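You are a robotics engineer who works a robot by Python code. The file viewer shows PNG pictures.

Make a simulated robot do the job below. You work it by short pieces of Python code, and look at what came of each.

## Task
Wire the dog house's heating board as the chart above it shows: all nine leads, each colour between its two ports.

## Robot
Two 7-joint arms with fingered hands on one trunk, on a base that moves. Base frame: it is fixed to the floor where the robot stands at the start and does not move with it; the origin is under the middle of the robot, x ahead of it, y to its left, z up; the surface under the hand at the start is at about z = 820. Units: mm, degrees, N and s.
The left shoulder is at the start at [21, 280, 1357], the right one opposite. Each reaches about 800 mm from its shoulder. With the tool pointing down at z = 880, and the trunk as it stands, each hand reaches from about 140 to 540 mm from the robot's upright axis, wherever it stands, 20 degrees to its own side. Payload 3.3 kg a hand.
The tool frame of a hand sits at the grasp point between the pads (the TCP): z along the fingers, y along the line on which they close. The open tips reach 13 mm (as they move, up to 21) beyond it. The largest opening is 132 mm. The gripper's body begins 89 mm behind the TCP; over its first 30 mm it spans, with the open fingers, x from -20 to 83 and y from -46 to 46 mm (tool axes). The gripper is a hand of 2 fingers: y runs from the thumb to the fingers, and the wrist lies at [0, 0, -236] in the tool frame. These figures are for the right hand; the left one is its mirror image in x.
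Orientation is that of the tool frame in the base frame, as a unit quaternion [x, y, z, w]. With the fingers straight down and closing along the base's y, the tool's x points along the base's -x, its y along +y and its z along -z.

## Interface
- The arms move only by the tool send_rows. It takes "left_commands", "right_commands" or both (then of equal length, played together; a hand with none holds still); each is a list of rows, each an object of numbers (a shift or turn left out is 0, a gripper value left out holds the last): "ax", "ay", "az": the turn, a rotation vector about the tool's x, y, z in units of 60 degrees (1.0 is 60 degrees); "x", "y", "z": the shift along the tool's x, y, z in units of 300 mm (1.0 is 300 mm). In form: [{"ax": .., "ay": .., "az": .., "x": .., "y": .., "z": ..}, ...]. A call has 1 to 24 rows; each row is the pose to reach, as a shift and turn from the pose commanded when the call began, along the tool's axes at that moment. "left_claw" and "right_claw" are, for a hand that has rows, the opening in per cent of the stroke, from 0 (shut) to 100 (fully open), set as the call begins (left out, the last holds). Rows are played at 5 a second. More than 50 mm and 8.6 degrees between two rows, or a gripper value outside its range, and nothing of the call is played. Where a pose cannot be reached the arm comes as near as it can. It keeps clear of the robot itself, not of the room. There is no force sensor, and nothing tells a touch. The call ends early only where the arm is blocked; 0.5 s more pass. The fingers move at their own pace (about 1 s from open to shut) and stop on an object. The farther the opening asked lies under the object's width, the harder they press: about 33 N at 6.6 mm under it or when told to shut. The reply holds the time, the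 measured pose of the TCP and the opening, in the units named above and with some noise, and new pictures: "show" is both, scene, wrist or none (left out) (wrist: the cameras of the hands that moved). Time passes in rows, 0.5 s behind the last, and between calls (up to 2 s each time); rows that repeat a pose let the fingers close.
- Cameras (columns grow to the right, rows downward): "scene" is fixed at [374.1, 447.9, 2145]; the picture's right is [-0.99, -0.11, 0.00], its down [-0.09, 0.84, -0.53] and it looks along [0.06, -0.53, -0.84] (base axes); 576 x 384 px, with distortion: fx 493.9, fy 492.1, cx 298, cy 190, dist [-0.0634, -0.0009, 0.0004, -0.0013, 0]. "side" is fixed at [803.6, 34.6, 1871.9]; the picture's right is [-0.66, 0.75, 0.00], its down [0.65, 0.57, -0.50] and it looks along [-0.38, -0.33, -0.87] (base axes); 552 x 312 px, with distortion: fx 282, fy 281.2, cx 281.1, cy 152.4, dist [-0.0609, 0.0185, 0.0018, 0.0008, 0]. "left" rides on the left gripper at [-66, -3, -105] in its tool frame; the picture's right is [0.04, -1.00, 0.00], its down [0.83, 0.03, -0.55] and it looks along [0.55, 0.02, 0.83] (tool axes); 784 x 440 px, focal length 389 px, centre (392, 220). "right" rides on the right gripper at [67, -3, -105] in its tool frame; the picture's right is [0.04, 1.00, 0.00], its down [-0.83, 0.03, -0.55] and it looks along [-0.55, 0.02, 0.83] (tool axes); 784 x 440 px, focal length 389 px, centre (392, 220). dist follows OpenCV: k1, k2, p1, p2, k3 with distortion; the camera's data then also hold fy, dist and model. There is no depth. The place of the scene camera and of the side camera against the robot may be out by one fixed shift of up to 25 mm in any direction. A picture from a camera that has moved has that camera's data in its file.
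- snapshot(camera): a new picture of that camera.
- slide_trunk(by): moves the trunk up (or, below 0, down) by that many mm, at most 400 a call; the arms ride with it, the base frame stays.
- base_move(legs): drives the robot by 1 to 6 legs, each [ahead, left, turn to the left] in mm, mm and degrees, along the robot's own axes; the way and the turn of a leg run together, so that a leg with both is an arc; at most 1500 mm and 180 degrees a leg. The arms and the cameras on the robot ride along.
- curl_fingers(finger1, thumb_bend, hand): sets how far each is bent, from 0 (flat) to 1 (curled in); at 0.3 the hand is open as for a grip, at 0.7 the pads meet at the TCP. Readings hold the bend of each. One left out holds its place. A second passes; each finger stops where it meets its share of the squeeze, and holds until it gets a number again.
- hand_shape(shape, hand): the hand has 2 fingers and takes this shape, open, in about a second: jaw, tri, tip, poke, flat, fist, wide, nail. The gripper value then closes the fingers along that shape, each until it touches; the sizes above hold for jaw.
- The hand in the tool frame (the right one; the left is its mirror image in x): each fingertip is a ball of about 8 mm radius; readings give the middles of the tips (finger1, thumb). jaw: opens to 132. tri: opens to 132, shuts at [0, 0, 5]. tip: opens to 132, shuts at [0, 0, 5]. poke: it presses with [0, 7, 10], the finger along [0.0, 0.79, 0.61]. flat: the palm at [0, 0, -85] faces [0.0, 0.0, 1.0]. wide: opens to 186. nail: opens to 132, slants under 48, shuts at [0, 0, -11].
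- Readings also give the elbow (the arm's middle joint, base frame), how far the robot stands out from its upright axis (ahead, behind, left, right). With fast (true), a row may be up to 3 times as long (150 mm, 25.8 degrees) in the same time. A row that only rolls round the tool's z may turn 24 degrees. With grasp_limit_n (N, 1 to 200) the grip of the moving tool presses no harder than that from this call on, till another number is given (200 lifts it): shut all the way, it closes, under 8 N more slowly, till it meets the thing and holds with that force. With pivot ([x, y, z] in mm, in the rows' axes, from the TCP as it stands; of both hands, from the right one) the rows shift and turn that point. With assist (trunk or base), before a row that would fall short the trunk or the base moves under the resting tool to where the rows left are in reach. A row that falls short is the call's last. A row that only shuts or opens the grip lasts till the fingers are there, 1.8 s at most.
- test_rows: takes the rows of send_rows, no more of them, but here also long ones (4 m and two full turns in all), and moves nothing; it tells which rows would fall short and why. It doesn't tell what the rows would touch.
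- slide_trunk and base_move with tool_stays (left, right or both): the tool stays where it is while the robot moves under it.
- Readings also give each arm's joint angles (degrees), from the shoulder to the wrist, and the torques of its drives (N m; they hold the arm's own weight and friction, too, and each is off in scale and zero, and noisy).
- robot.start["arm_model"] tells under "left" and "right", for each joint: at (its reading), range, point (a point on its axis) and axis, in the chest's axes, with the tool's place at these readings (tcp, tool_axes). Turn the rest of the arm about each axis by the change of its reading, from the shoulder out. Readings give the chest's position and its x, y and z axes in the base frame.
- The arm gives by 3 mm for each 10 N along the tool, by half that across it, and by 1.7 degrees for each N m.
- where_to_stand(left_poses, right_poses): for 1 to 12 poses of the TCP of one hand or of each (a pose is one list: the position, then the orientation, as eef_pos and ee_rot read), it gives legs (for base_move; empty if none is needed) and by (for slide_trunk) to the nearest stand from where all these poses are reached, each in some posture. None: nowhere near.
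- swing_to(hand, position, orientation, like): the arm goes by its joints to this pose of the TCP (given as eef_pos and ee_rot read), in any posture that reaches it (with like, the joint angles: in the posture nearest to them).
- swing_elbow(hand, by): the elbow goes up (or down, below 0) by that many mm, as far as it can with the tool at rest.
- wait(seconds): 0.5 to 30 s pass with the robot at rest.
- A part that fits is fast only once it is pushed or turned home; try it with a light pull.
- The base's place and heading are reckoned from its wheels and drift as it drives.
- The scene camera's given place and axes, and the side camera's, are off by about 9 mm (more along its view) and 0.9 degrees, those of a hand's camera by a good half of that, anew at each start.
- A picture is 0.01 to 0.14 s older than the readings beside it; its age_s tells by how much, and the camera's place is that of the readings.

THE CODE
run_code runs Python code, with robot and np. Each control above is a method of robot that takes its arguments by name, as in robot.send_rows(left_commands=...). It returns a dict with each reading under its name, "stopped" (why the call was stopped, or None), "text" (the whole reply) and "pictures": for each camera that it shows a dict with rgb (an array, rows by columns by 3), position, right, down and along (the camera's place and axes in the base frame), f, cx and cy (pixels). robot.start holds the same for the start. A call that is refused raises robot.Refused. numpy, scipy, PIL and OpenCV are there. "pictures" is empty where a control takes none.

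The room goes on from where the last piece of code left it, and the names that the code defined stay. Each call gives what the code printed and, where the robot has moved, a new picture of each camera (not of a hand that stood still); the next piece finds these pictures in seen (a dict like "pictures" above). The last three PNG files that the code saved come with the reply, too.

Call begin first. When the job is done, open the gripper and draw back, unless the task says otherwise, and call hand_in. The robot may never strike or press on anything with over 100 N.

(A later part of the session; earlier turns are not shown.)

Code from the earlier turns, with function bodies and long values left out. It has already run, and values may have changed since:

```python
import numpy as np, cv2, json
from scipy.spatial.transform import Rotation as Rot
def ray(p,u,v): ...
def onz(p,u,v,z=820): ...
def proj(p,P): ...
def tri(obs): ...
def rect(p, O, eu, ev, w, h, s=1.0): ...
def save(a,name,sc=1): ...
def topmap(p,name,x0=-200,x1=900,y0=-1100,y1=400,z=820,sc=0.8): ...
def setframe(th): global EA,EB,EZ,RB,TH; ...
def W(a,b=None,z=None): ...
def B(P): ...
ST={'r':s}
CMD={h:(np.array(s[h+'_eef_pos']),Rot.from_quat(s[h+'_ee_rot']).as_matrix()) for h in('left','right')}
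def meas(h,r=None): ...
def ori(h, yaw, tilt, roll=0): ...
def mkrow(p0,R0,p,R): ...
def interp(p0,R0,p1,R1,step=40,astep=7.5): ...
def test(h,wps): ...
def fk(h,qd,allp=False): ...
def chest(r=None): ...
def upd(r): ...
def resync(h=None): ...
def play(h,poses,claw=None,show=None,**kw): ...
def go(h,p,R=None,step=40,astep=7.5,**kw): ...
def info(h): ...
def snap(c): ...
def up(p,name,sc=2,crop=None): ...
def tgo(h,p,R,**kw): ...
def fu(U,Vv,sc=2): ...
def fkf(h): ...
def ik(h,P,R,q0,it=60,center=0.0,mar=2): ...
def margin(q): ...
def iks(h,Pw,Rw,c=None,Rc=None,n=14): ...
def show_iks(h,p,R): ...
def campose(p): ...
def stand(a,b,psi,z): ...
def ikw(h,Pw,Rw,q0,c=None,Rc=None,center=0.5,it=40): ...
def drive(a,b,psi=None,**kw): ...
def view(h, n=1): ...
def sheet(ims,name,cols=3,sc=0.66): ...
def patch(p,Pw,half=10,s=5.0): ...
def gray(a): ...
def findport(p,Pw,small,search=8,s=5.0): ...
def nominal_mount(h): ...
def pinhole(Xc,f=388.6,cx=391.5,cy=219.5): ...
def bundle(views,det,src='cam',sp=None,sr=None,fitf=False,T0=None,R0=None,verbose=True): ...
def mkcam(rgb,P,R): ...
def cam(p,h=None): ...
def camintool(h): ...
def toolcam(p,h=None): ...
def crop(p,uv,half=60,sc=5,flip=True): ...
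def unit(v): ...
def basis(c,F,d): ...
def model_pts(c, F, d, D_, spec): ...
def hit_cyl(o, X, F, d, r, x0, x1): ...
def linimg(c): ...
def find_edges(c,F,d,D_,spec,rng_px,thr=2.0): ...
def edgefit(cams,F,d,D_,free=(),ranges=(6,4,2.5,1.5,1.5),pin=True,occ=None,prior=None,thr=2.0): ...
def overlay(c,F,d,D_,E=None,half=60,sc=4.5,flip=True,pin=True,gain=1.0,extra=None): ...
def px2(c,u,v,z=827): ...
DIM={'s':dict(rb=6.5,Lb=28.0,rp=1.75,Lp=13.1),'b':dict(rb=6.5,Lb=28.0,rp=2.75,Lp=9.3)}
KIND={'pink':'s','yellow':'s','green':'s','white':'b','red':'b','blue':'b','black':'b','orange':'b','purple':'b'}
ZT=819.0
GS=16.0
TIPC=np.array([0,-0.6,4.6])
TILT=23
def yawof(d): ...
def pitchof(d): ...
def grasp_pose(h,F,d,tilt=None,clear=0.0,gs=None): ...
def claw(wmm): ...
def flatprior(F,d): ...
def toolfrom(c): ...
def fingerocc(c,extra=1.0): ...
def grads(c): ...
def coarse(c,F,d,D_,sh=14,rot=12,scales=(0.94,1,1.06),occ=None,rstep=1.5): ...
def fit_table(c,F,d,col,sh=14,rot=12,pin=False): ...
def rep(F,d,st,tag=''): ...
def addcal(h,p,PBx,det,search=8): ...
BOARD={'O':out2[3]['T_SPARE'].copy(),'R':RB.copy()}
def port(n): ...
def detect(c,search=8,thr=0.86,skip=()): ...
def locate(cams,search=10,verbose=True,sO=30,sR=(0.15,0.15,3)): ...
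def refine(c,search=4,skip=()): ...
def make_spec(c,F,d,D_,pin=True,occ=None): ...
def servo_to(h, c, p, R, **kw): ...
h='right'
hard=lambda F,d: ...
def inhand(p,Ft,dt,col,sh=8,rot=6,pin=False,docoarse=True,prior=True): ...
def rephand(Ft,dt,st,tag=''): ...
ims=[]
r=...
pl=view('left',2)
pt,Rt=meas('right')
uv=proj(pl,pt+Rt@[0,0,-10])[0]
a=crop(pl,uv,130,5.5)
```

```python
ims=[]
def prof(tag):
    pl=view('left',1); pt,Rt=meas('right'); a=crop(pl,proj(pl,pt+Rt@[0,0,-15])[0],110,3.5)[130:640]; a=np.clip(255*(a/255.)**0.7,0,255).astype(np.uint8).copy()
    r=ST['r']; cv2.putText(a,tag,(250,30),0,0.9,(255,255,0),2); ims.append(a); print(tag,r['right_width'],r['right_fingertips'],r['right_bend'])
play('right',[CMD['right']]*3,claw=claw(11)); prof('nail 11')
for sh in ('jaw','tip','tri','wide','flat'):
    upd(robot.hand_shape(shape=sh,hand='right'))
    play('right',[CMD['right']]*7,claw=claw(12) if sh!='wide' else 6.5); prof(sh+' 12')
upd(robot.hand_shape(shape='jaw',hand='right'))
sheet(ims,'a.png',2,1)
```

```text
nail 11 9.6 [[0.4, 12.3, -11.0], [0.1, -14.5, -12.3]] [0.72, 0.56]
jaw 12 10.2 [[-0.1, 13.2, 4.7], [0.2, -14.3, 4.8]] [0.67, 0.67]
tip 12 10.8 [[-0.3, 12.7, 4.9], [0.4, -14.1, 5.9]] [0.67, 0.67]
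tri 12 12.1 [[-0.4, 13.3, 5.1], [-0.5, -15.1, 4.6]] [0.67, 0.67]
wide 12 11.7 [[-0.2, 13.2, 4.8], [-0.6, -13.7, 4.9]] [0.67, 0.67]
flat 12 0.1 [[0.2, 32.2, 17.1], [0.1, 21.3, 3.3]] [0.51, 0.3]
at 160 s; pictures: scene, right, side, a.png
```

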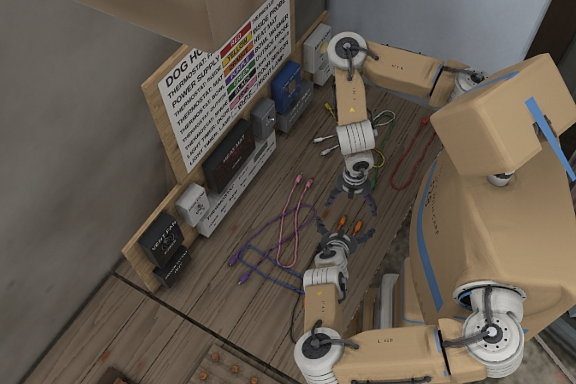

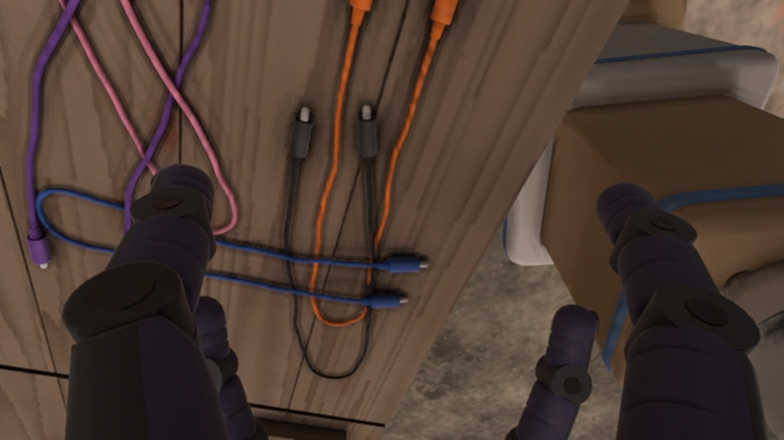

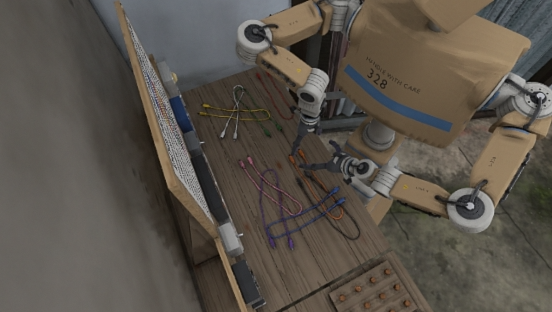

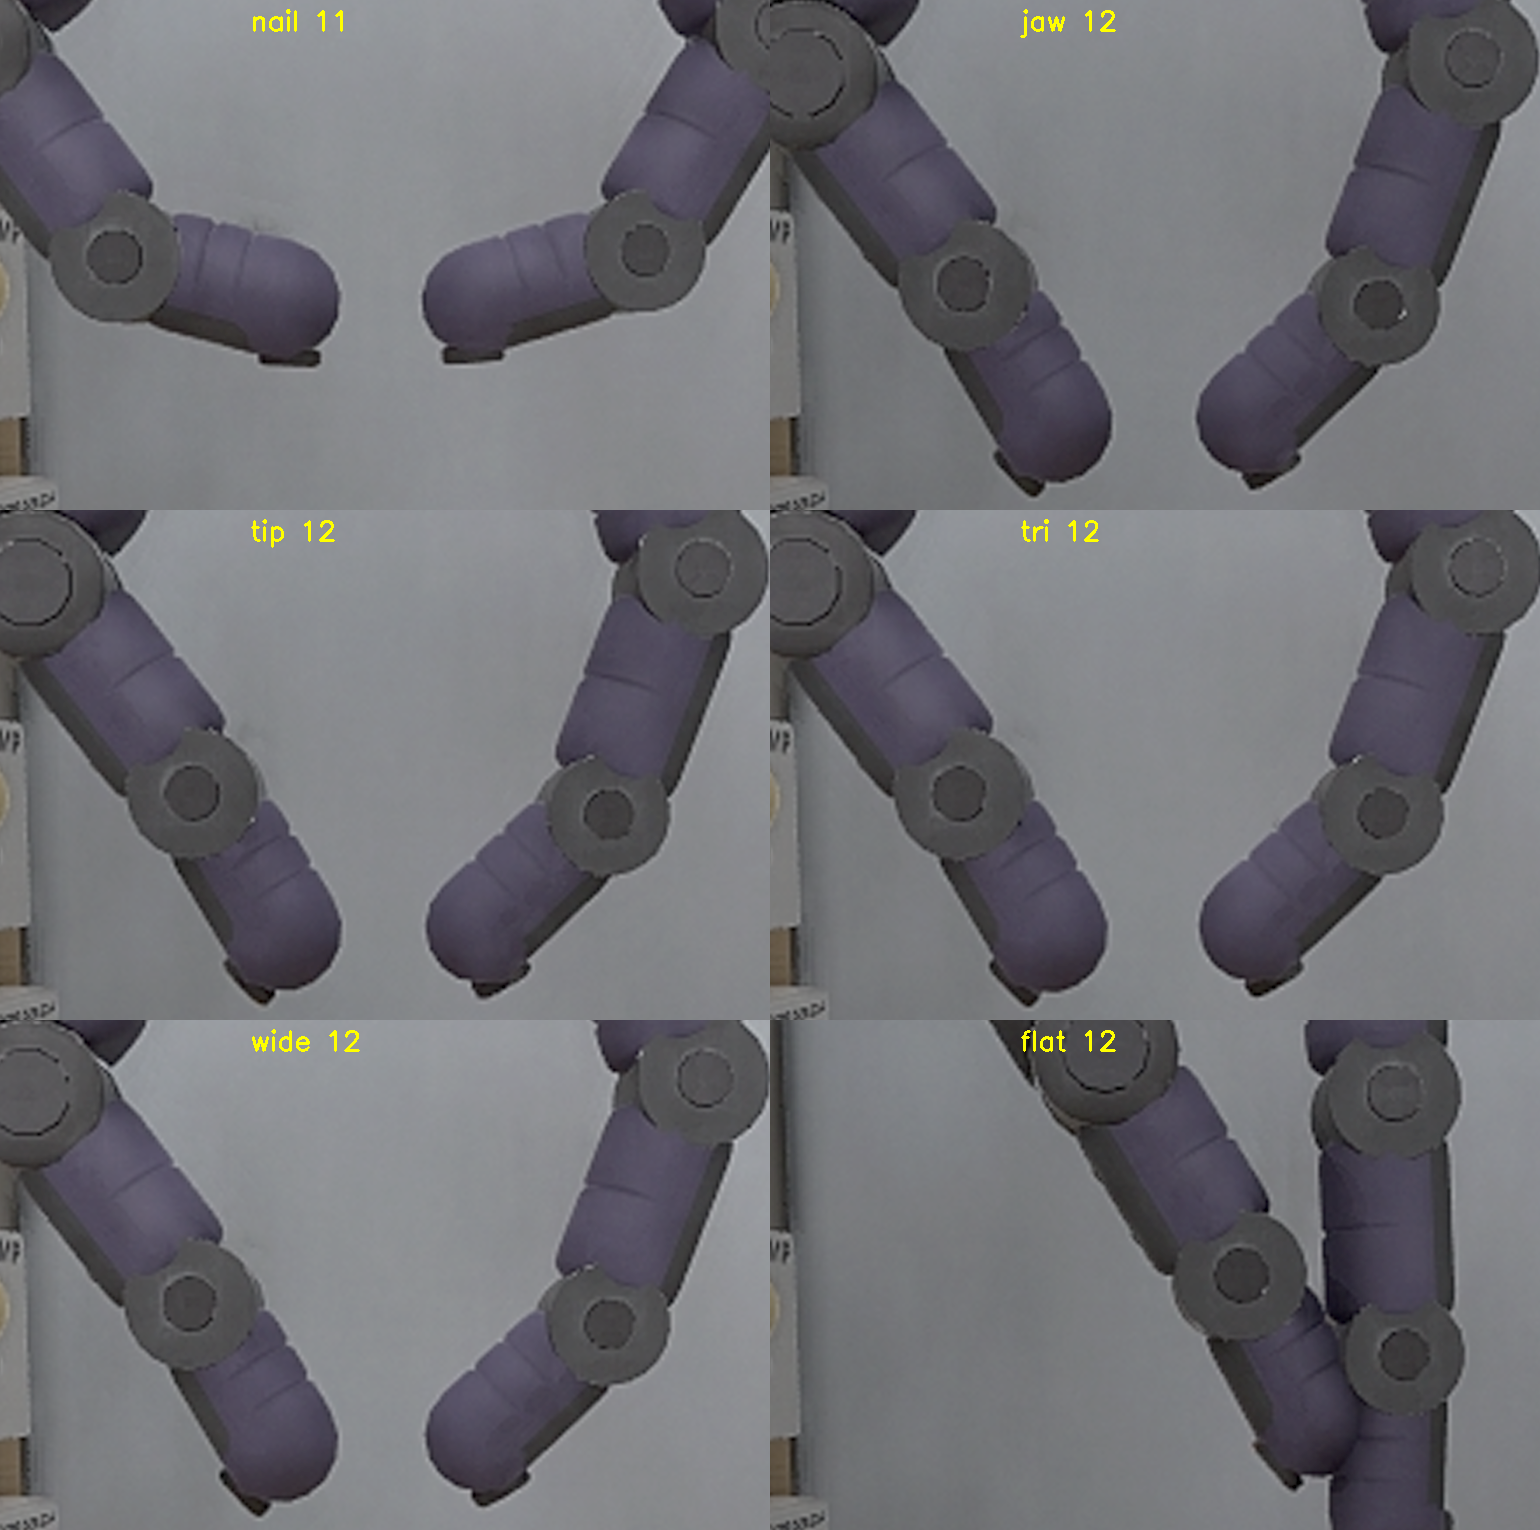

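```python
go('left',W(300,150,1000),ori('left',-50,35),claw=20); tgo('left',W(250,280,1000),ori('left',-30,20)); info('left')
h='right'
def tipz(tilt): t=np.radians(tilt); return 10*np.cos(t)+5*np.sin(t)
def grasp_pose(h,F,d,tilt=None,clear=0.0,gs=None,tipc=None):
    tilt=TILT if tilt is None else tilt
    R=ori(h,yawof(d),tilt); G=F-d*(GS if gs is None else gs); G=G.copy(); G[2]=ZT+tipz(tilt)+clear
    return G-R@(TIPC if tipc is None else tipc),R
def hover(h,F,d,col,tilt=None,w=26,hz=45,sh=30,rot=20,tipc=None,gs=None):
    G,R=grasp_pose(h,F,d,tilt,hz,tipc=tipc,gs=gs); go(h,G,R,claw=claw(w))
    c=cam(view(h,2)); F,d,st=fit_table(c,F,d,col,sh,rot); rep(F,d,st,'hover'); return F,d,c,overlay(c,F,d,DIM[KIND[col]],st['E'][0],100,2.6,gain=1.4)
def descend(h,F,d,c,col,tilt=None,press=0.5,tipc=None,gs=None):
    ims=[]
    G,R=grasp_pose(h,F,d,tilt,8,tipc=tipc,gs=gs); servo_to(h,c,G,R,step=15)
    c=cam(view(h,2)); F,d,st=fit_table(c,F,d,col,8,5); rep(F,d,st,'near')
    G,R=grasp_pose(h,F,d,tilt,-press,tipc=tipc,gs=gs); servo_to(h,c,G,R,step=5)
    c=cam(view(h,2)); F,d,st=fit_table(c,F,d,col,5,3); rep(F,d,st,'down'); ims+=[overlay(c,F,d,DIM[KIND[col]],st['E'][0],70,3.715,gain=1.4)[:520,:520]]
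    pt,Rt=toolfrom(c); mid=pt+Rt@c['tips'].mean(0); e=mid-(F-d*(gs or GS))
    print('tips mid - plug: along %.1f side %.1f up %.1f'%(e@d,e@np.cross(EZ,d),e[2]),'cmd-meas z %.1f'%(CMD[h][0][2]-pt[2]))
    return Rt.T@(F-pt),Rt.T@d,ims
def look(h,Ft,dt,col,tag='',ims=None,**kw):
    p=view(h,1); Ft,dt,st=inhand(p,Ft,dt,col,**kw); rephand(Ft,dt,st,tag)
    if ims is not None: ims.append(overlay(st['tc'],Ft,dt,DIM[KIND[col]],st['E'][0],70,3.715,gain=1.4)[:520,:520])
    return Ft,dt,p
go(h,W(540,-280,950),ori(h,56,18),claw=claw(26))
F,d=W(661,-394,825.5),W(0.6,0.8,0)
F,d,c,im=hover(h,F,d,'white'); save(im,'a.png')
```

```text
left abz [ 250.2  278.5 1001.2] cmd [ 250.  280. 1000.] w 26.0 q [96.5, 59.2, -124.1, 139.1, -47.4, -25.2, 14.2] elbow [  65.  495. 1369.] t 164.2
hover F [ 662.8 -398.6  826.2] yaw 49.5 pitch 0.3 n 74 inl 69 med 0.09
at 168 s; pictures: scene, right, left, side, a.png
```

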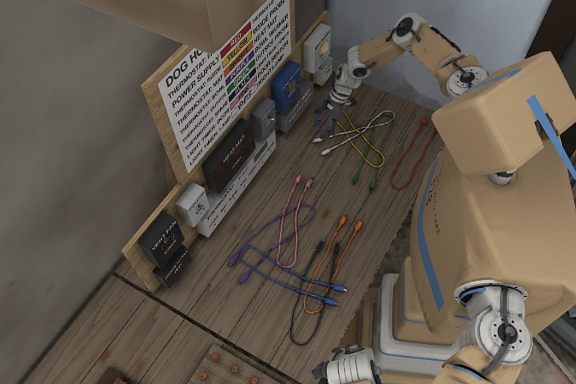

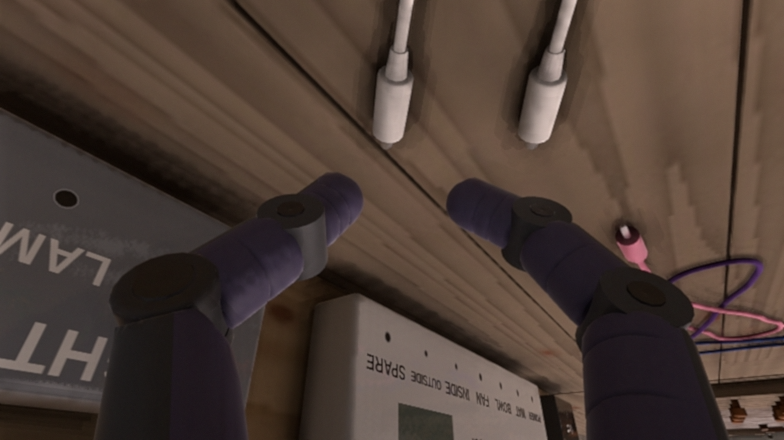

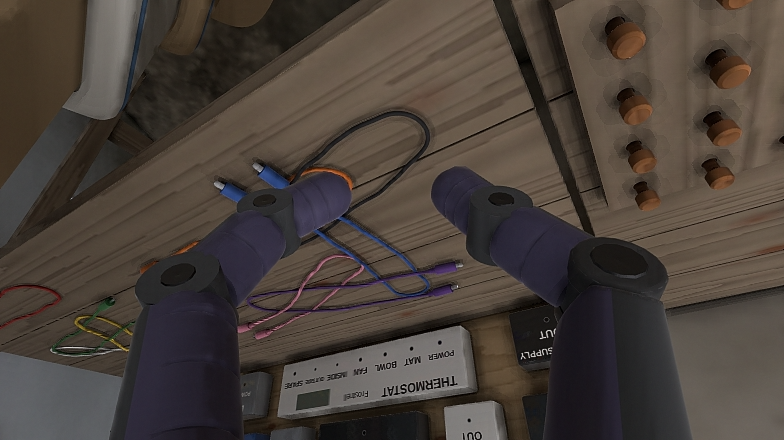

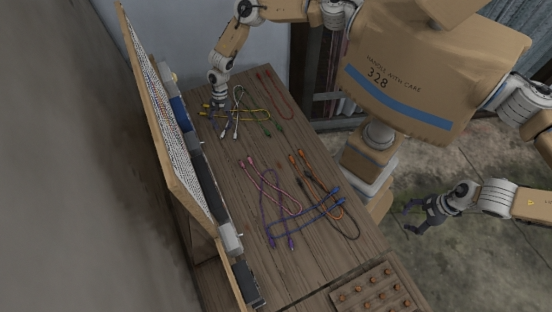

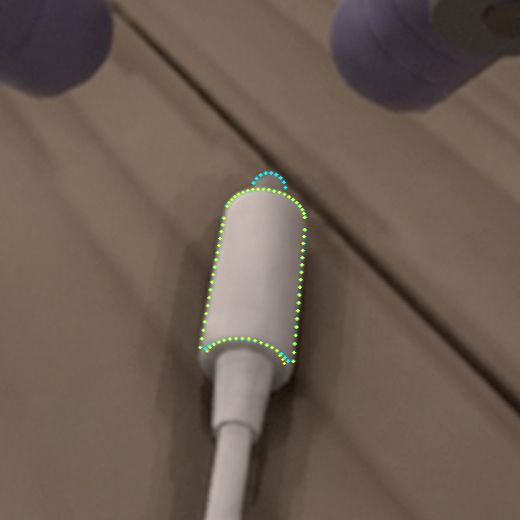

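```python
Ft,dt,ims=descend(h,F,d,c,'white',press=1.0)
r=play(h,[CMD[h]]*8,claw=0,grasp_limit_n=5); print(r['right_width'],r['right_fingertips'])
Ft,dt,p=look(h,Ft,dt,'white','shut',ims)
go(h,CMD[h][0]+EZ*6,step=3)
Ft,dt,p=look(h,Ft,dt,'white','up6',ims)
go(h,CMD[h][0]+EZ*14,step=5)
Ft,dt,p=look(h,Ft,dt,'white','up20',ims)
upd(robot.wait(seconds=4))
Ft,dt,p=look(h,Ft,dt,'white','wait',ims)
sheet(ims,'a.png',3,1)
```

```text
near F [ 664.2 -396.5  825.2] yaw 49.4 pitch 0.5 n 72 inl 70 med 0.08
down F [ 663.3 -396.8  826.1] yaw 49.4 pitch 0.5 n 72 inl 67 med 0.10
tips mid - plug: along 0.3 side 1.2 up 4.9 cmd-meas z -0.8
8.3 [[0.0, 11.8, 4.8], [-0.1, -11.9, 5.3]]
shut Ft [-11.79   0.04  15.03] tilt 22.5 side 0.2 gs 14.7 off [1.8 0.  4.4] n 44 inl 36 med 0.15 w 8.3
up6 Ft [-11.77   0.21  15.29] tilt 21.7 side 0.1 gs 14.7 off [1.9 0.2 4.8] n 45 inl 36 med 0.13 w 8.1
up20 Ft [-13.06   0.32  16.44] tilt 19.7 side 0.2 gs 16.1 off [2.1 0.3 6. ] n 47 inl 36 med 0.17 w 8.1
wait Ft [-12.86   0.29  16.18] tilt 19.8 side 0.1 gs 15.8 off [2.1 0.3 5.8] n 47 inl 37 med 0.16 w 8.1
at 181 s; pictures: scene, right, side, a.png
```

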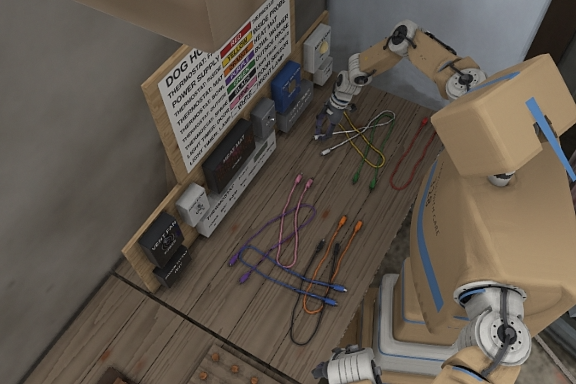

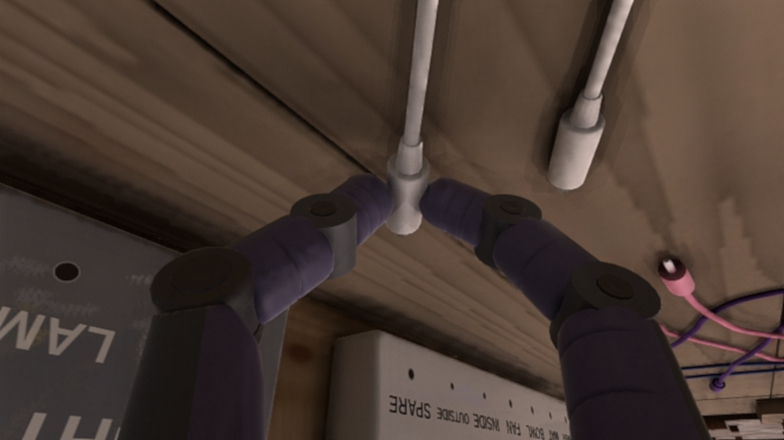

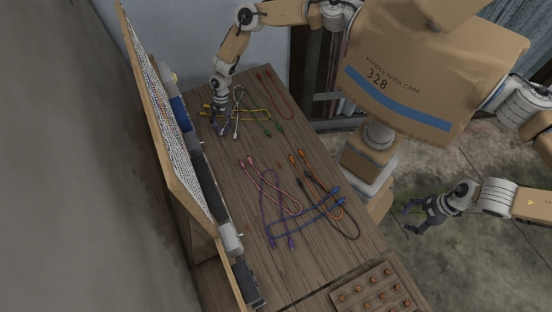

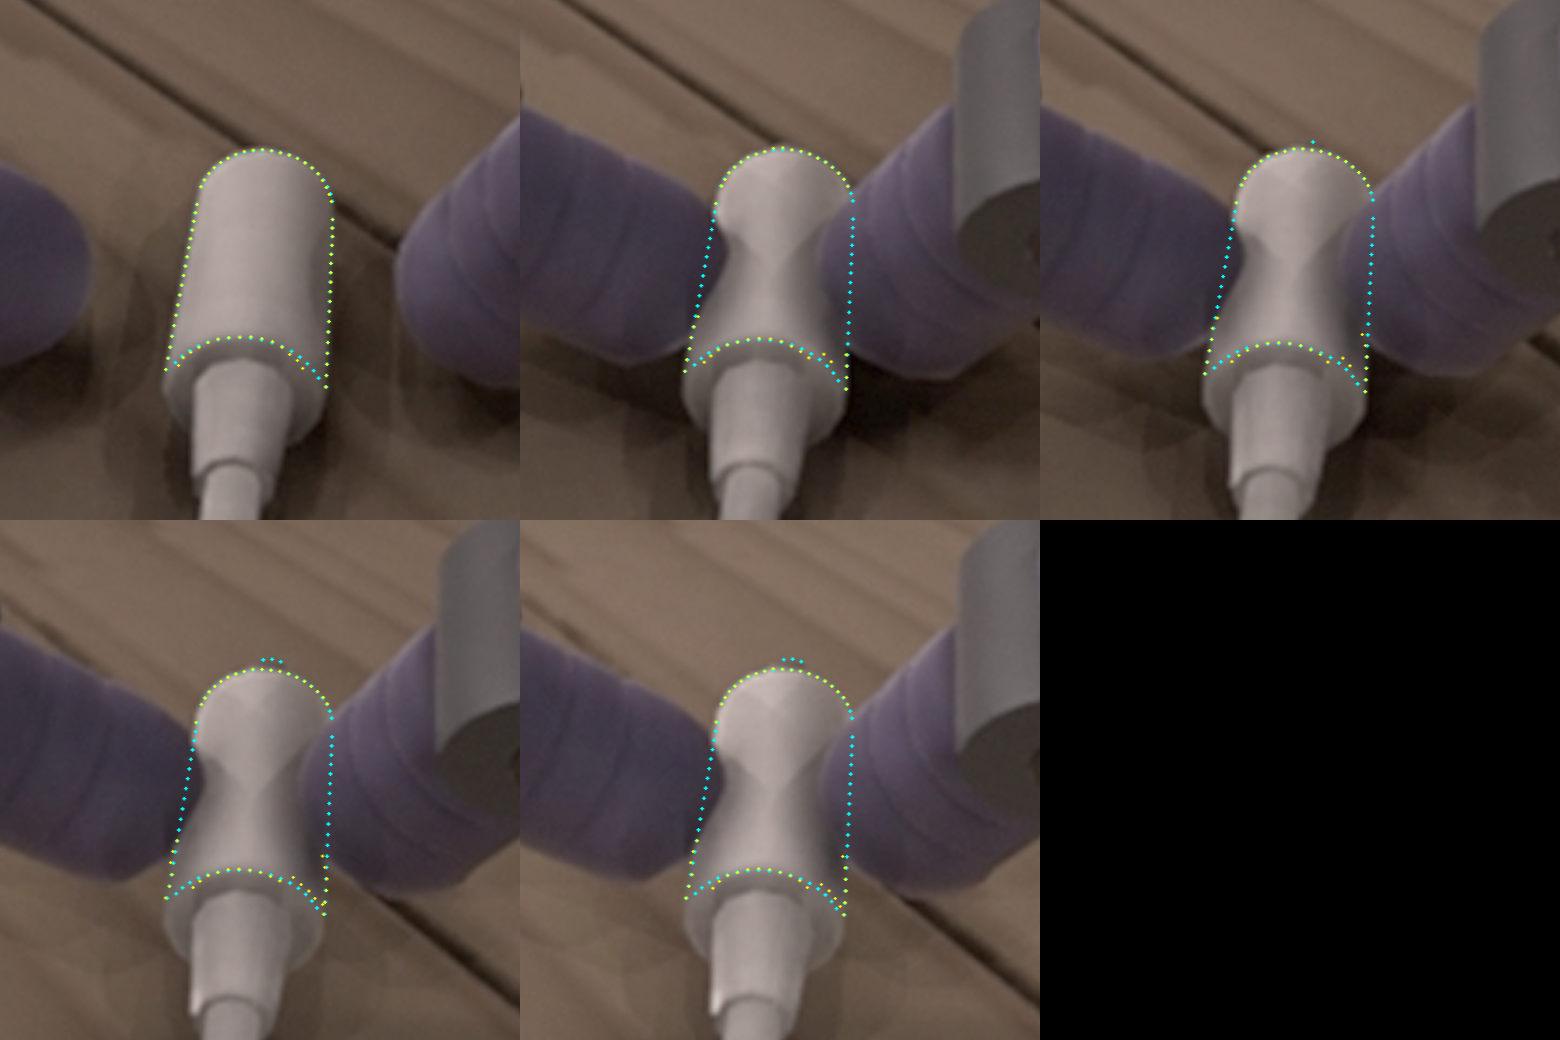

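```python
go(h,CMD[h][0]-EZ*10,step=5)
ims=[]
for f_ in (7,10,13,16,20):
    r=play(h,[CMD[h]]*8,claw=0,grasp_limit_n=f_); print(f_,r['right_width'],r['right_fingertips'])
    if r['right_width']<4: break
    Ft,dt,p=look(h,Ft,dt,'white',str(f_),ims,docoarse=False)
    if r['right_width']<6.3: break
sheet(ims,'a.png',3,1)
```

```text
7 8.1 [[0.0, 11.8, 4.8], [-0.1, -11.9, 5.3]]
7 Ft [-12.24   0.24  15.77] tilt 21.1 side 0.0 gs 15.2 off [2.  0.3 5.2] n 45 inl 36 med 0.13 w 8.1
10 6.7 [[0.1, 13.0, 6.1], [-0.7, -11.1, 3.9]]
10 Ft [-11.38   0.45  14.9 ] tilt 21.3 side -1.0 gs 13.9 off [ 1.9 -0.3  4.9] n 46 inl 36 med 0.12 w 6.7
13 6.3 [[-0.7, 12.1, 4.6], [0.4, -11.8, 5.0]]
13 Ft [-12.2    0.15  16.03] tilt 20.8 side -0.6 gs 15.3 off [2.2 0.2 5.8] n 44 inl 33 med 0.10 w 6.3
16 7.0 [[-0.7, 12.1, 4.6], [-0.7, -11.9, 4.0]]
16 Ft [-1.129e+01 -1.000e-02  1.466e+01] tilt 21.1 side -1.3 gs 13.6 off [2.1 0.2 5.5] n 43 inl 32 med 0.10 w 7.0
20 6.9 [[-0.3, 11.6, 5.0], [-0.7, -11.9, 4.0]]
20 Ft [-11.92  -0.1   15.75] tilt 20.9 side -0.8 gs 14.7 off [2.3 0.3 6. ] n 45 inl 34 med 0.10 w 6.9
at 191 s; pictures: scene, right, side, a.png
```

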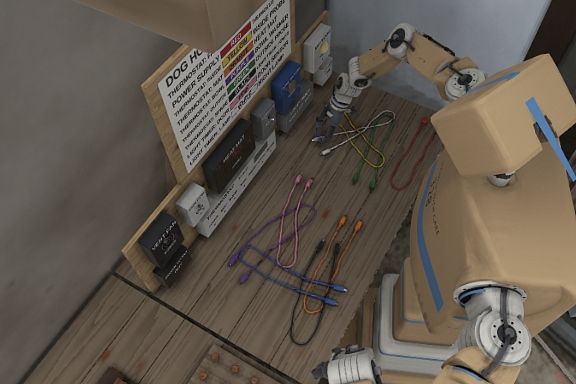

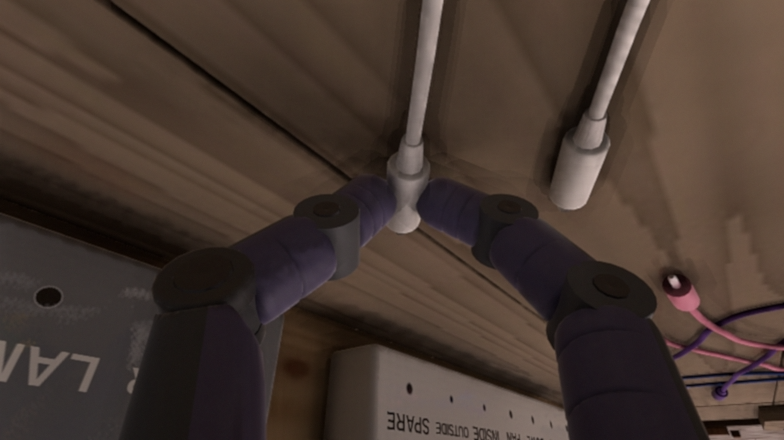

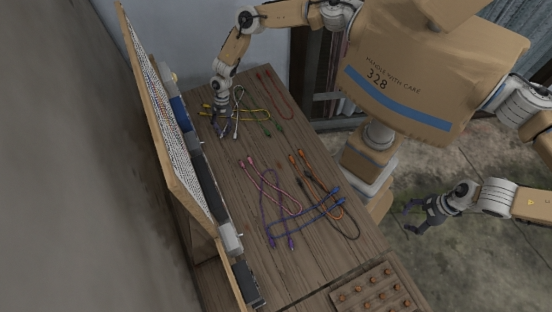

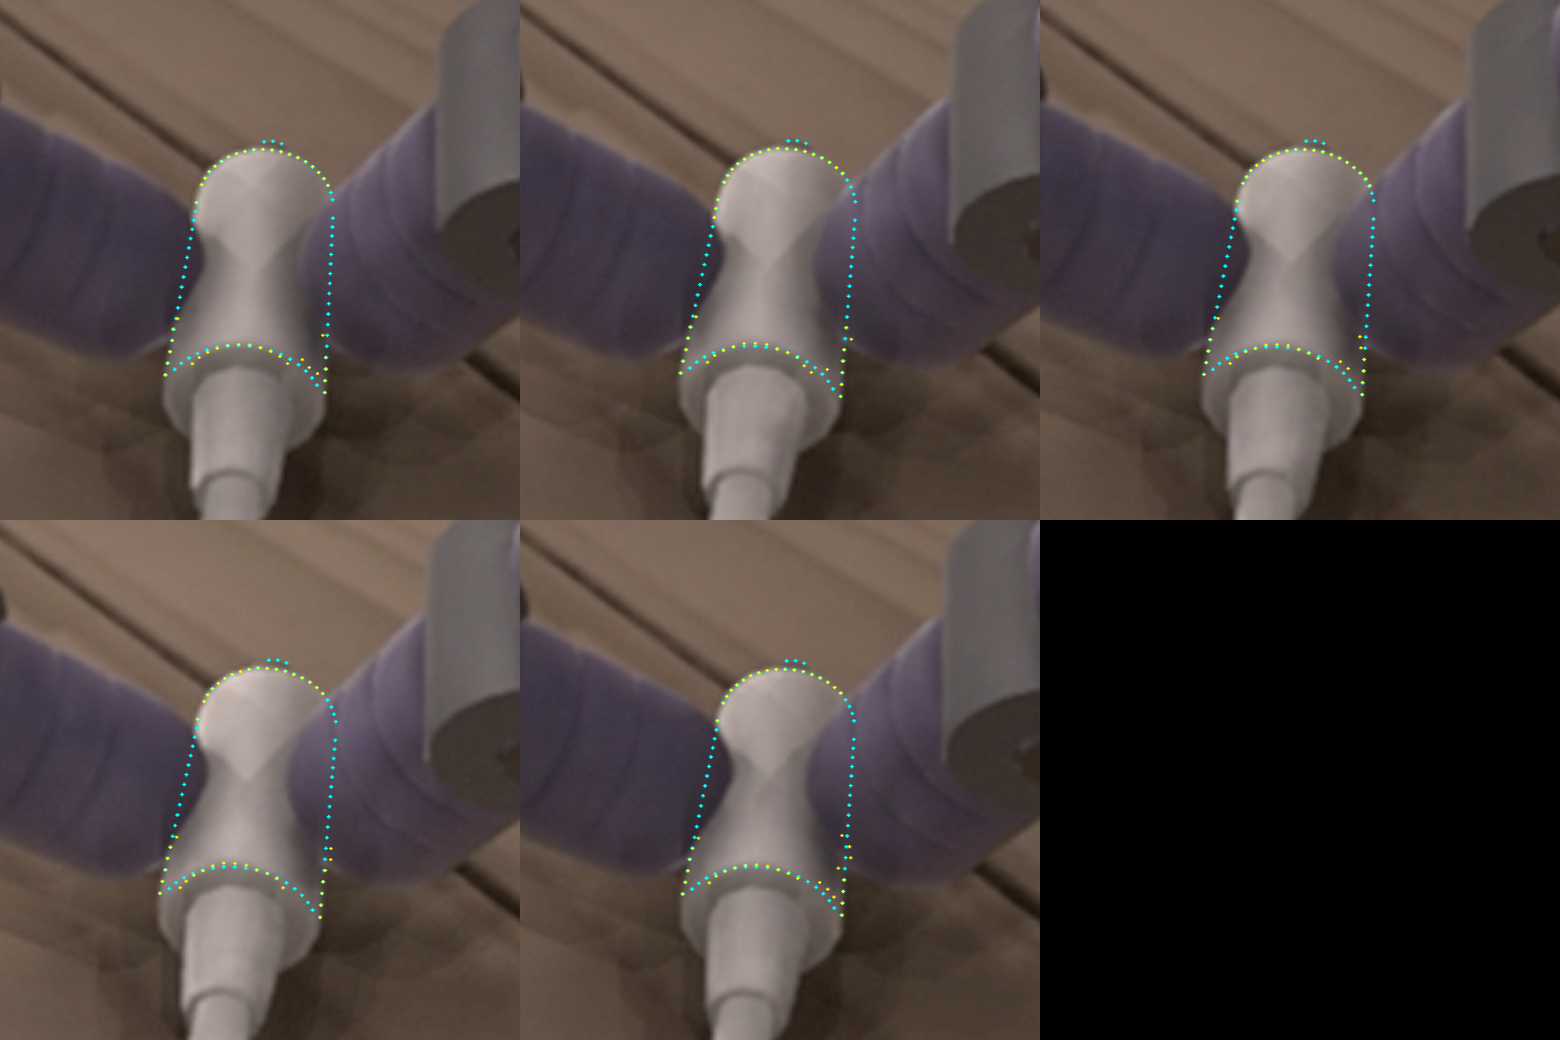

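```python
def rotalign(a,b):
    v=np.cross(a,b); s_=np.linalg.norm(v); 
    return np.eye(3) if s_<1e-9 else Rot.from_rotvec(v/s_*np.arctan2(s_,a@b)).as_matrix()
def ins_pose(h,n,gap,Ft,dt,col,roll=0,off=(0,0)):
    N=BOARD['R'][:,0]; sg=1 if h=='right' else -1
    tl=np.degrees(np.arctan2(dt[2],-sg*dt[0])); R=ori(h,yawof(N),tl,roll); R=rotalign(R@dt,N)@R
    tip=port(n)-N*gap+BOARD['R']@np.array([0,off[0],off[1]])
    return tip-R@(Ft+dt*DIM[KIND[col]]['Lp']),R
def status(h,n,col,Ft,dt,ims=None,refit=True,tag='',nset=2,**kw):
    p=view(h,nset); c=refine(cam(p))
    if refit: Ft,dt,st=inhand(p,Ft,dt,col,**kw); rephand(Ft,dt,st,'  hand')
    pt,Rt=toolfrom(c); D_=DIM[KIND[col]]; F=pt+Rt@Ft; d=Rt@dt
    e=BOARD['R'].T@(F+d*D_['Lp']-port(n)); ax=BOARD['R'].T@d
    print(tag,'tip-port (in,left,up)',e.round(2),'yaw %.1f pitch %.1f'%(np.degrees(ax[1]),np.degrees(ax[2])),'ports',list(c['D']),'k',c['k'][:3].round(1),'res %.1f'%c['res'],'cmd-meas',(BOARD['R'].T@(CMD[h][0]-pt)).round(1))
    if ims is not None:
        ex=[proj(c,port(n))[0],proj(c,F+d*(D_['Lp']-e[0]))[0]]
        ims.append(overlay(c,F,d,D_,st['E'][0] if refit else None,70,3.715,gain=1.4,extra=ex)[:520,:520])
    return Ft,dt,c,e,ax
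col='white'; n='L_LAMP'
play(h,[CMD[h]]*2,claw=0,grasp_limit_n=14)
go(h,CMD[h][0]+EZ*35,step=8)
P,R=ins_pose(h,n,35,Ft,dt,col); print(B(P)); go(h,P,R,step=15,astep=5)
ims=[]
Ft,dt,c,e,ax=status(h,n,col,Ft,dt,ims)
P,R=ins_pose(h,n,15,Ft,dt,col); servo_to(h,c,P,R,step=8)
Ft,dt,c,e,ax=status(h,n,col,Ft,dt,ims,docoarse=False)
sheet(ims,'a.png',2,1.4)
```

```text
[ 695.35135729 -465.15360646  874.73609561]
  hand Ft [-13.42   0.1   17.61] tilt 19.4 side -0.5 gs 16.5 off [2.6 0.6 7.5] n 46 inl 39 med 0.17 w 6.1
 tip-port (in,left,up) [-32.98   1.    -0.7 ] yaw 0.2 pitch 1.5 ports ['L_LAMP'] k [ 0.1 -0.3  0.4] res 0.7 cmd-meas [ 0.  -0.7 -0.3]
  hand Ft [-15.62   4.87  18.81] tilt 16.1 side 7.3 gs 19.2 off [2.9 2.6 9. ] n 22 inl 15 med 0.24 w 0.2
 tip-port (in,left,up) [-12.33   7.51   0.52] yaw 8.0 pitch 3.3 ports ['L_LAMP'] k [-0.1 -0.8  0.3] res 1.3 cmd-meas [-0.3 -2.1 -0.7]
at 199 s; pictures: scene, right, side, a.png
```

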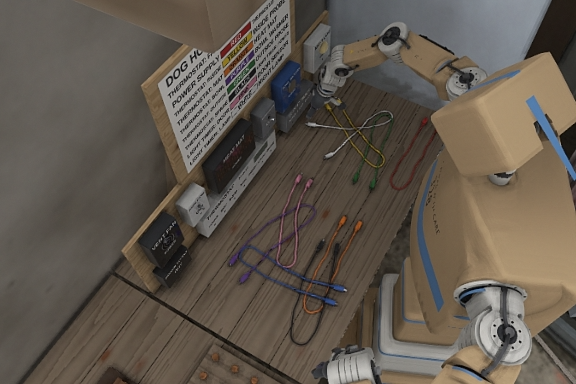

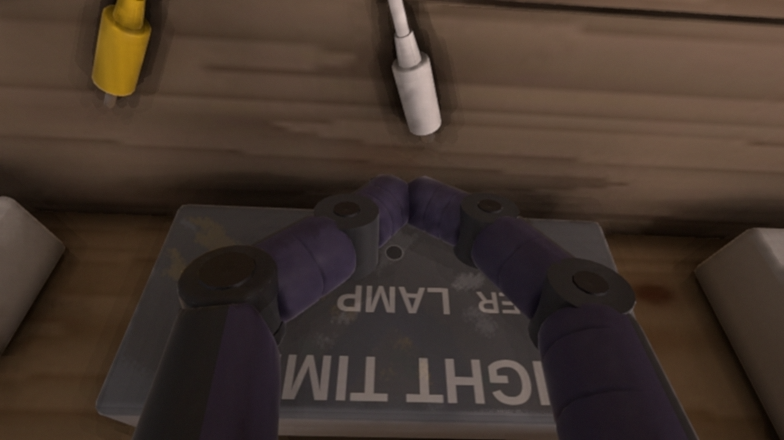

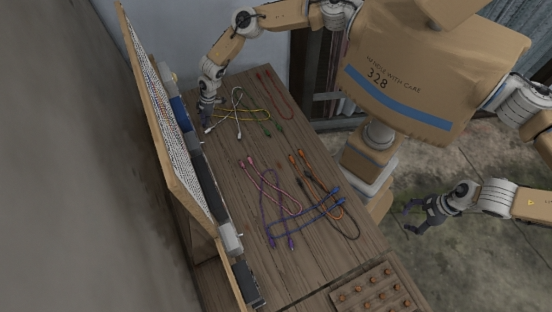

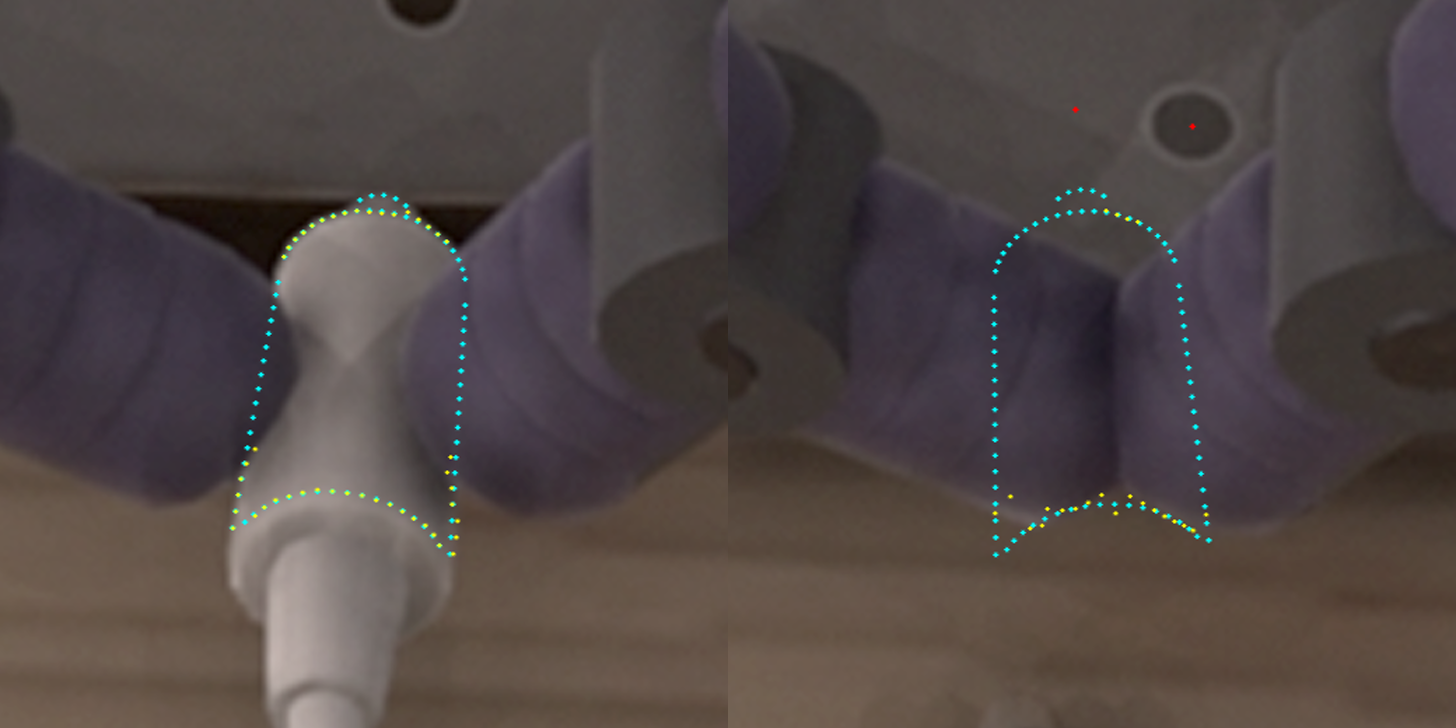

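```python
c=cam(view(h,1))
F=onz(c,424,128,ZT+6.5); d=unit(F-onz(c,412,62,ZT+6.5)); F,d,st=fit_table(c,F,d,'white',14,12); rep(F,d,st)
go(h,CMD[h][0]+W(-70,0,30),claw=claw(30))
upd(robot.hand_shape(shape='nail',hand=h))
play(h,[CMD[h]]*5,claw=claw(24),grasp_limit_n=200)
NAILC=np.array([0,0,-11.0])
F,d,c,im=hover(h,F,d,'white',tilt=20,w=24,hz=30,tipc=NAILC,sh=12,rot=6)
Ft,dt,ims=descend(h,F,d,c,'white',tilt=20,press=1.0,tipc=NAILC)
def fingerocc(c,extra=1.0):
    pt,Rt=toolfrom(c) if not c.get('intool') else (np.zeros(3),np.eye(3)); o=np.array(c['position']); S=[]
    nail=c['tips'][:,2].mean()<-4
    for tp in c['tips']:
        sg=np.sign(tp[1]); rr=8.6 if sg>0 else 9.0
        for k in range(0,24,3): S.append((pt+Rt@(tp+k*(np.array([0,sg*0.95,-0.3]) if nail else np.array([0,sg*0.6,-0.8]))),rr+extra+k*0.1))
    Sc=np.array([k[0] for k in S]); Sr=np.array([k[1] for k in S])
    def occ(X,k=None):
        u=X-o; L=np.linalg.norm(u); u=u/L; t=np.clip((Sc-o)@u,0,L); return bool((np.linalg.norm(o+t[:,None]*u-Sc,axis=1)<Sr).any())
    return occ
r=play(h,[CMD[h]]*8,claw=0,grasp_limit_n=5); print(r['right_width'],r['right_fingertips'],r['right_bend'])
Ft,dt,p=look(h,Ft,dt,'white','shut',ims,sh=5,rot=3)
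go(h,CMD[h][0]+EZ*14,step=5)
Ft,dt,p=look(h,Ft,dt,'white','up14',ims,sh=5,rot=3); print(p['tips'],ST['r']['clock'])
for i in range(3):
    upd(robot.wait(seconds=8))
    Ft,dt,p=look(h,Ft,dt,'white','wait',ims,docoarse=False); print(ST['r']['clock'],proj(toolcam(p),Ft-dt*14).round(2))
sheet(ims,'a.png',3,1)
```

```text
F [ 719.  -454.6  827.2] yaw 17.8 pitch -0.3 n 73 inl 69 med 0.05
hover F [ 720.5 -454.9  826.8] yaw 17.8 pitch 0.5 n 72 inl 65 med 0.06
near F [ 719.4 -455.   826.5] yaw 17.8 pitch 0.8 n 72 inl 63 med 0.10
down F [ 719.8 -455.3  827.2] yaw 17.9 pitch 0.7 n 72 inl 62 med 0.10
tips mid - plug: along -0.7 side 0.1 up 3.1 cmd-meas z -0.4
9.4 [[0.0, 10.8, -11.3], [-0.1, -14.4, -12.2]] [0.73, 0.57]
shut Ft [-15.03  -1.01  -2.35] tilt 19.0 side -0.2 gs 17.2 off [1.3 0.8 3.8] n 49 inl 36 med 0.09 w 9.4
up14 Ft [-14.65  -1.    -3.11] tilt 18.0 side 0.3 gs 16.6 off [1.2 0.7 3.5] n 51 inl 36 med 0.11 w 9.0
[[  0.   10.8 -11.3]
 [ -0.1 -14.4 -12.2]] 213.3
wait Ft [-14.59  -1.12  -3.2 ] tilt 17.8 side 0.7 gs 16.3 off [1.1 0.4 3.5] n 50 inl 37 med 0.12 w 9.0
221.6 [[401.64 231.27]]
wait Ft [-14.52  -1.13  -3.28] tilt 17.7 side 0.8 gs 16.2 off [1.1 0.4 3.5] n 51 inl 39 med 0.15 w 9.0
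229.9 [[401.6  231.19]]
wait Ft [-14.7   -1.11  -3.1 ] tilt 17.7 side 0.6 gs 16.4 off [1.2 0.4 3.6] n 50 inl 38 med 0.12 w 9.0
238.2 [[401.7  231.29]]
at 238 s; pictures: scene, right, side, a.png
```

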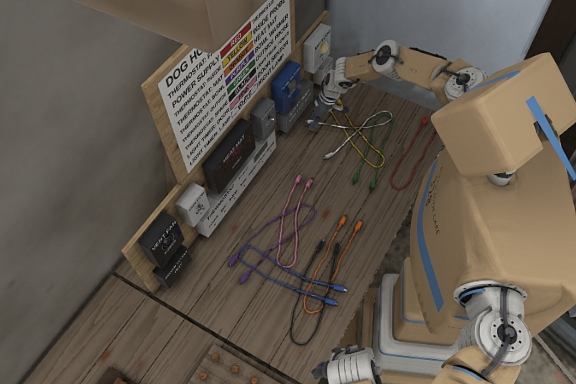

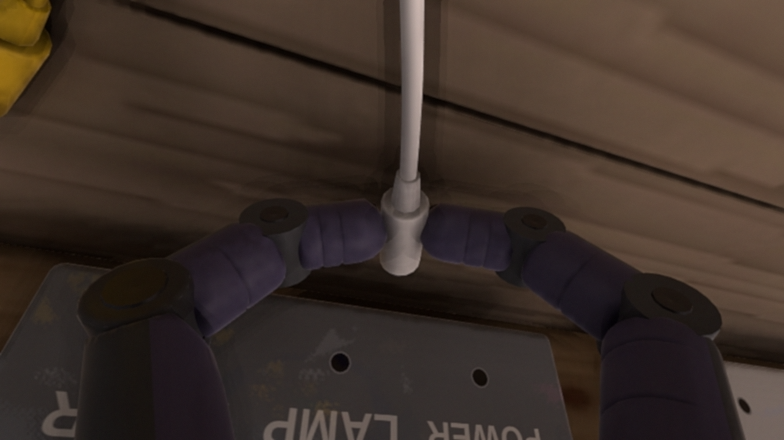

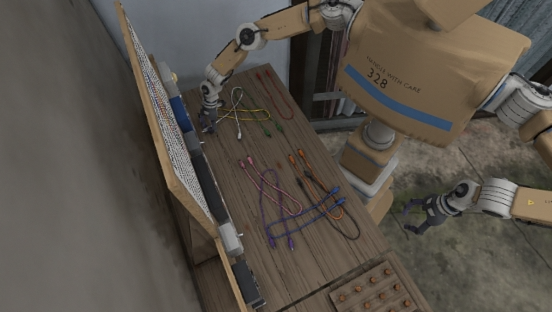

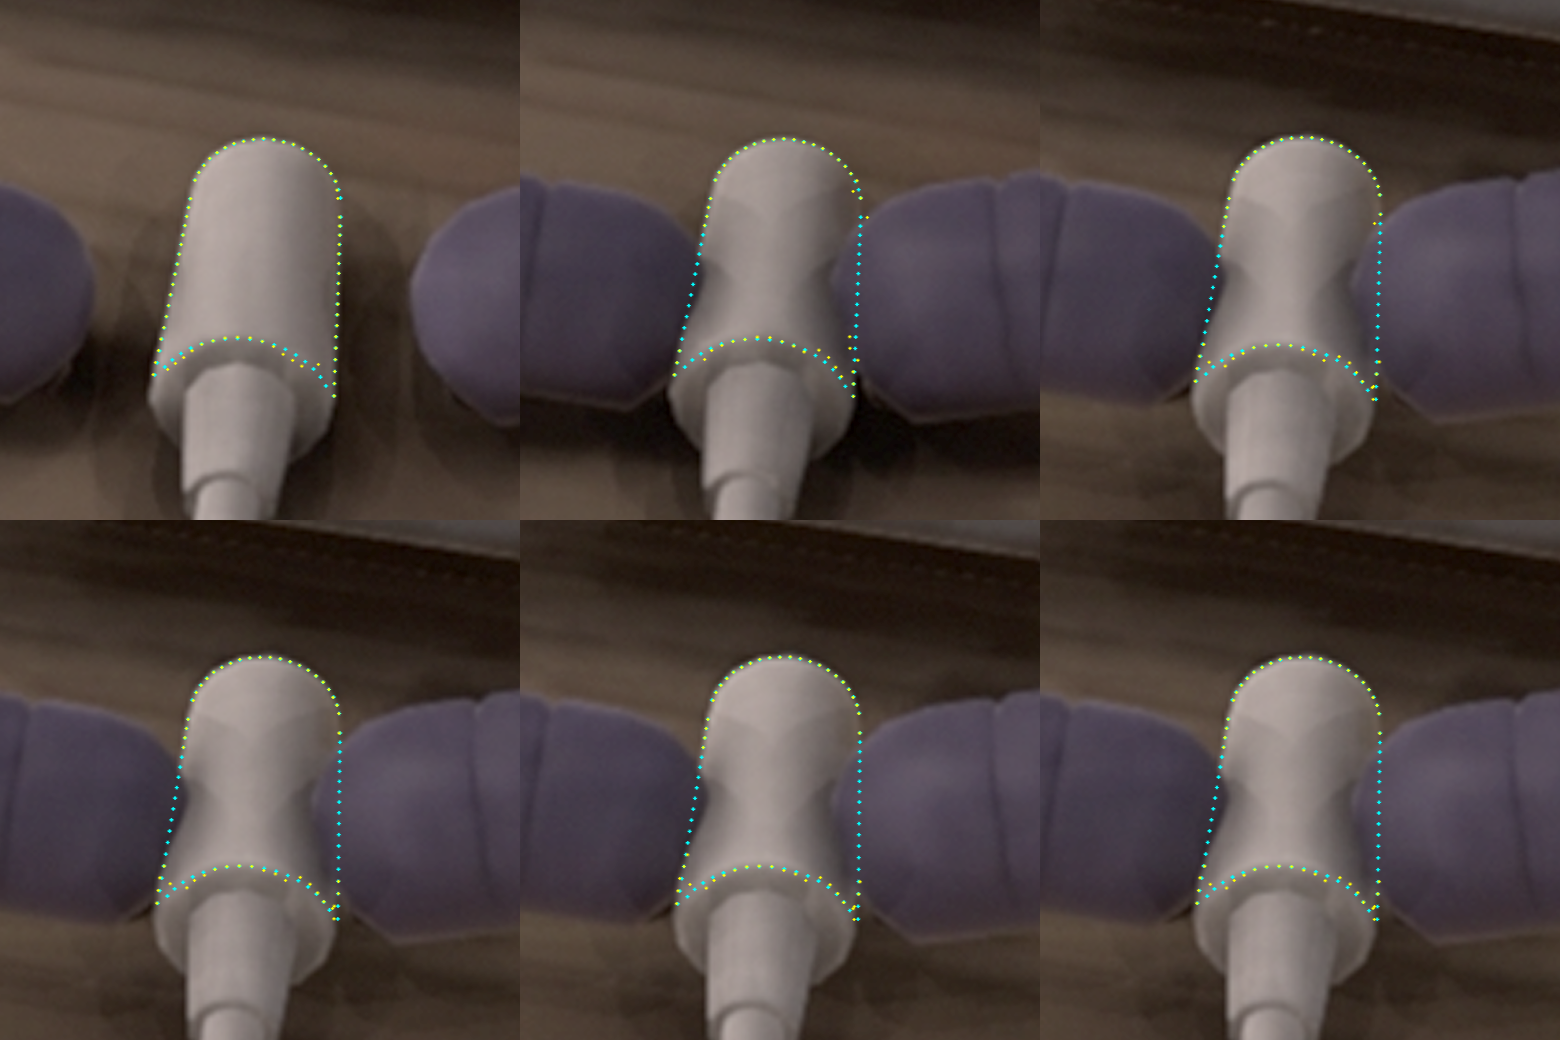

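```python
P,R=ins_pose(h,n,25,Ft,dt,col); go(h,CMD[h][0]+EZ*15,step=8); go(h,P,R,step=10,astep=4)
ims=[]
Ft,dt,c,e,ax=status(h,n,col,Ft,dt,ims,sh=4,rot=3)
P,R=ins_pose(h,n,10,Ft,dt,col); servo_to(h,c,P,R,step=6)
Ft,dt,c,e,ax=status(h,n,col,Ft,dt,ims,docoarse=False)
P,R=ins_pose(h,n,4,Ft,dt,col); servo_to(h,c,P,R,step=3)
Ft,dt,c,e,ax=status(h,n,col,Ft,dt,ims,docoarse=False)
sheet(ims,'a.png',3,1)
```

```text
hand Ft [-14.03  -0.94  -4.84] tilt 14.8 side 1.5 gs 15.1 off [0.7 0.1 2.6] n 50 inl 40 med 0.17 w 9.0
 tip-port (in,left,up) [-26.38   2.06   0.61] yaw 1.2 pitch 2.8 ports ['L_LAMP', 'L_POWER'] k [-0.5 -0.1  0.6] res 1.0 cmd-meas [ 0.2 -1.6  1.3]
  hand Ft [-15.52  -0.92  -3.52] tilt 12.5 side 0.8 gs 16.7 off [0.9 0.3 4.2] n 49 inl 39 med 0.16 w 8.3
 tip-port (in,left,up) [-8.19  0.2   0.98] yaw -0.9 pitch 2.1 ports ['L_LAMP'] k [-0.3 -0.3 -0.3] res 0.6 cmd-meas [ 0.2 -2.1 -0.3]
  hand Ft [-15.57  -0.94  -3.64] tilt 13.5 side 1.1 gs 16.8 off [0.9 0.2 3.8] n 51 inl 44 med 0.11 w 8.3
 tip-port (in,left,up) [-2.73 -0.15 -1.76] yaw 0.2 pitch -1.0 ports [] k [0. 0. 0.] res 0.0 cmd-meas [-1.1 -1.9  1.5]
at 244 s; pictures: scene, right, side, a.png
```

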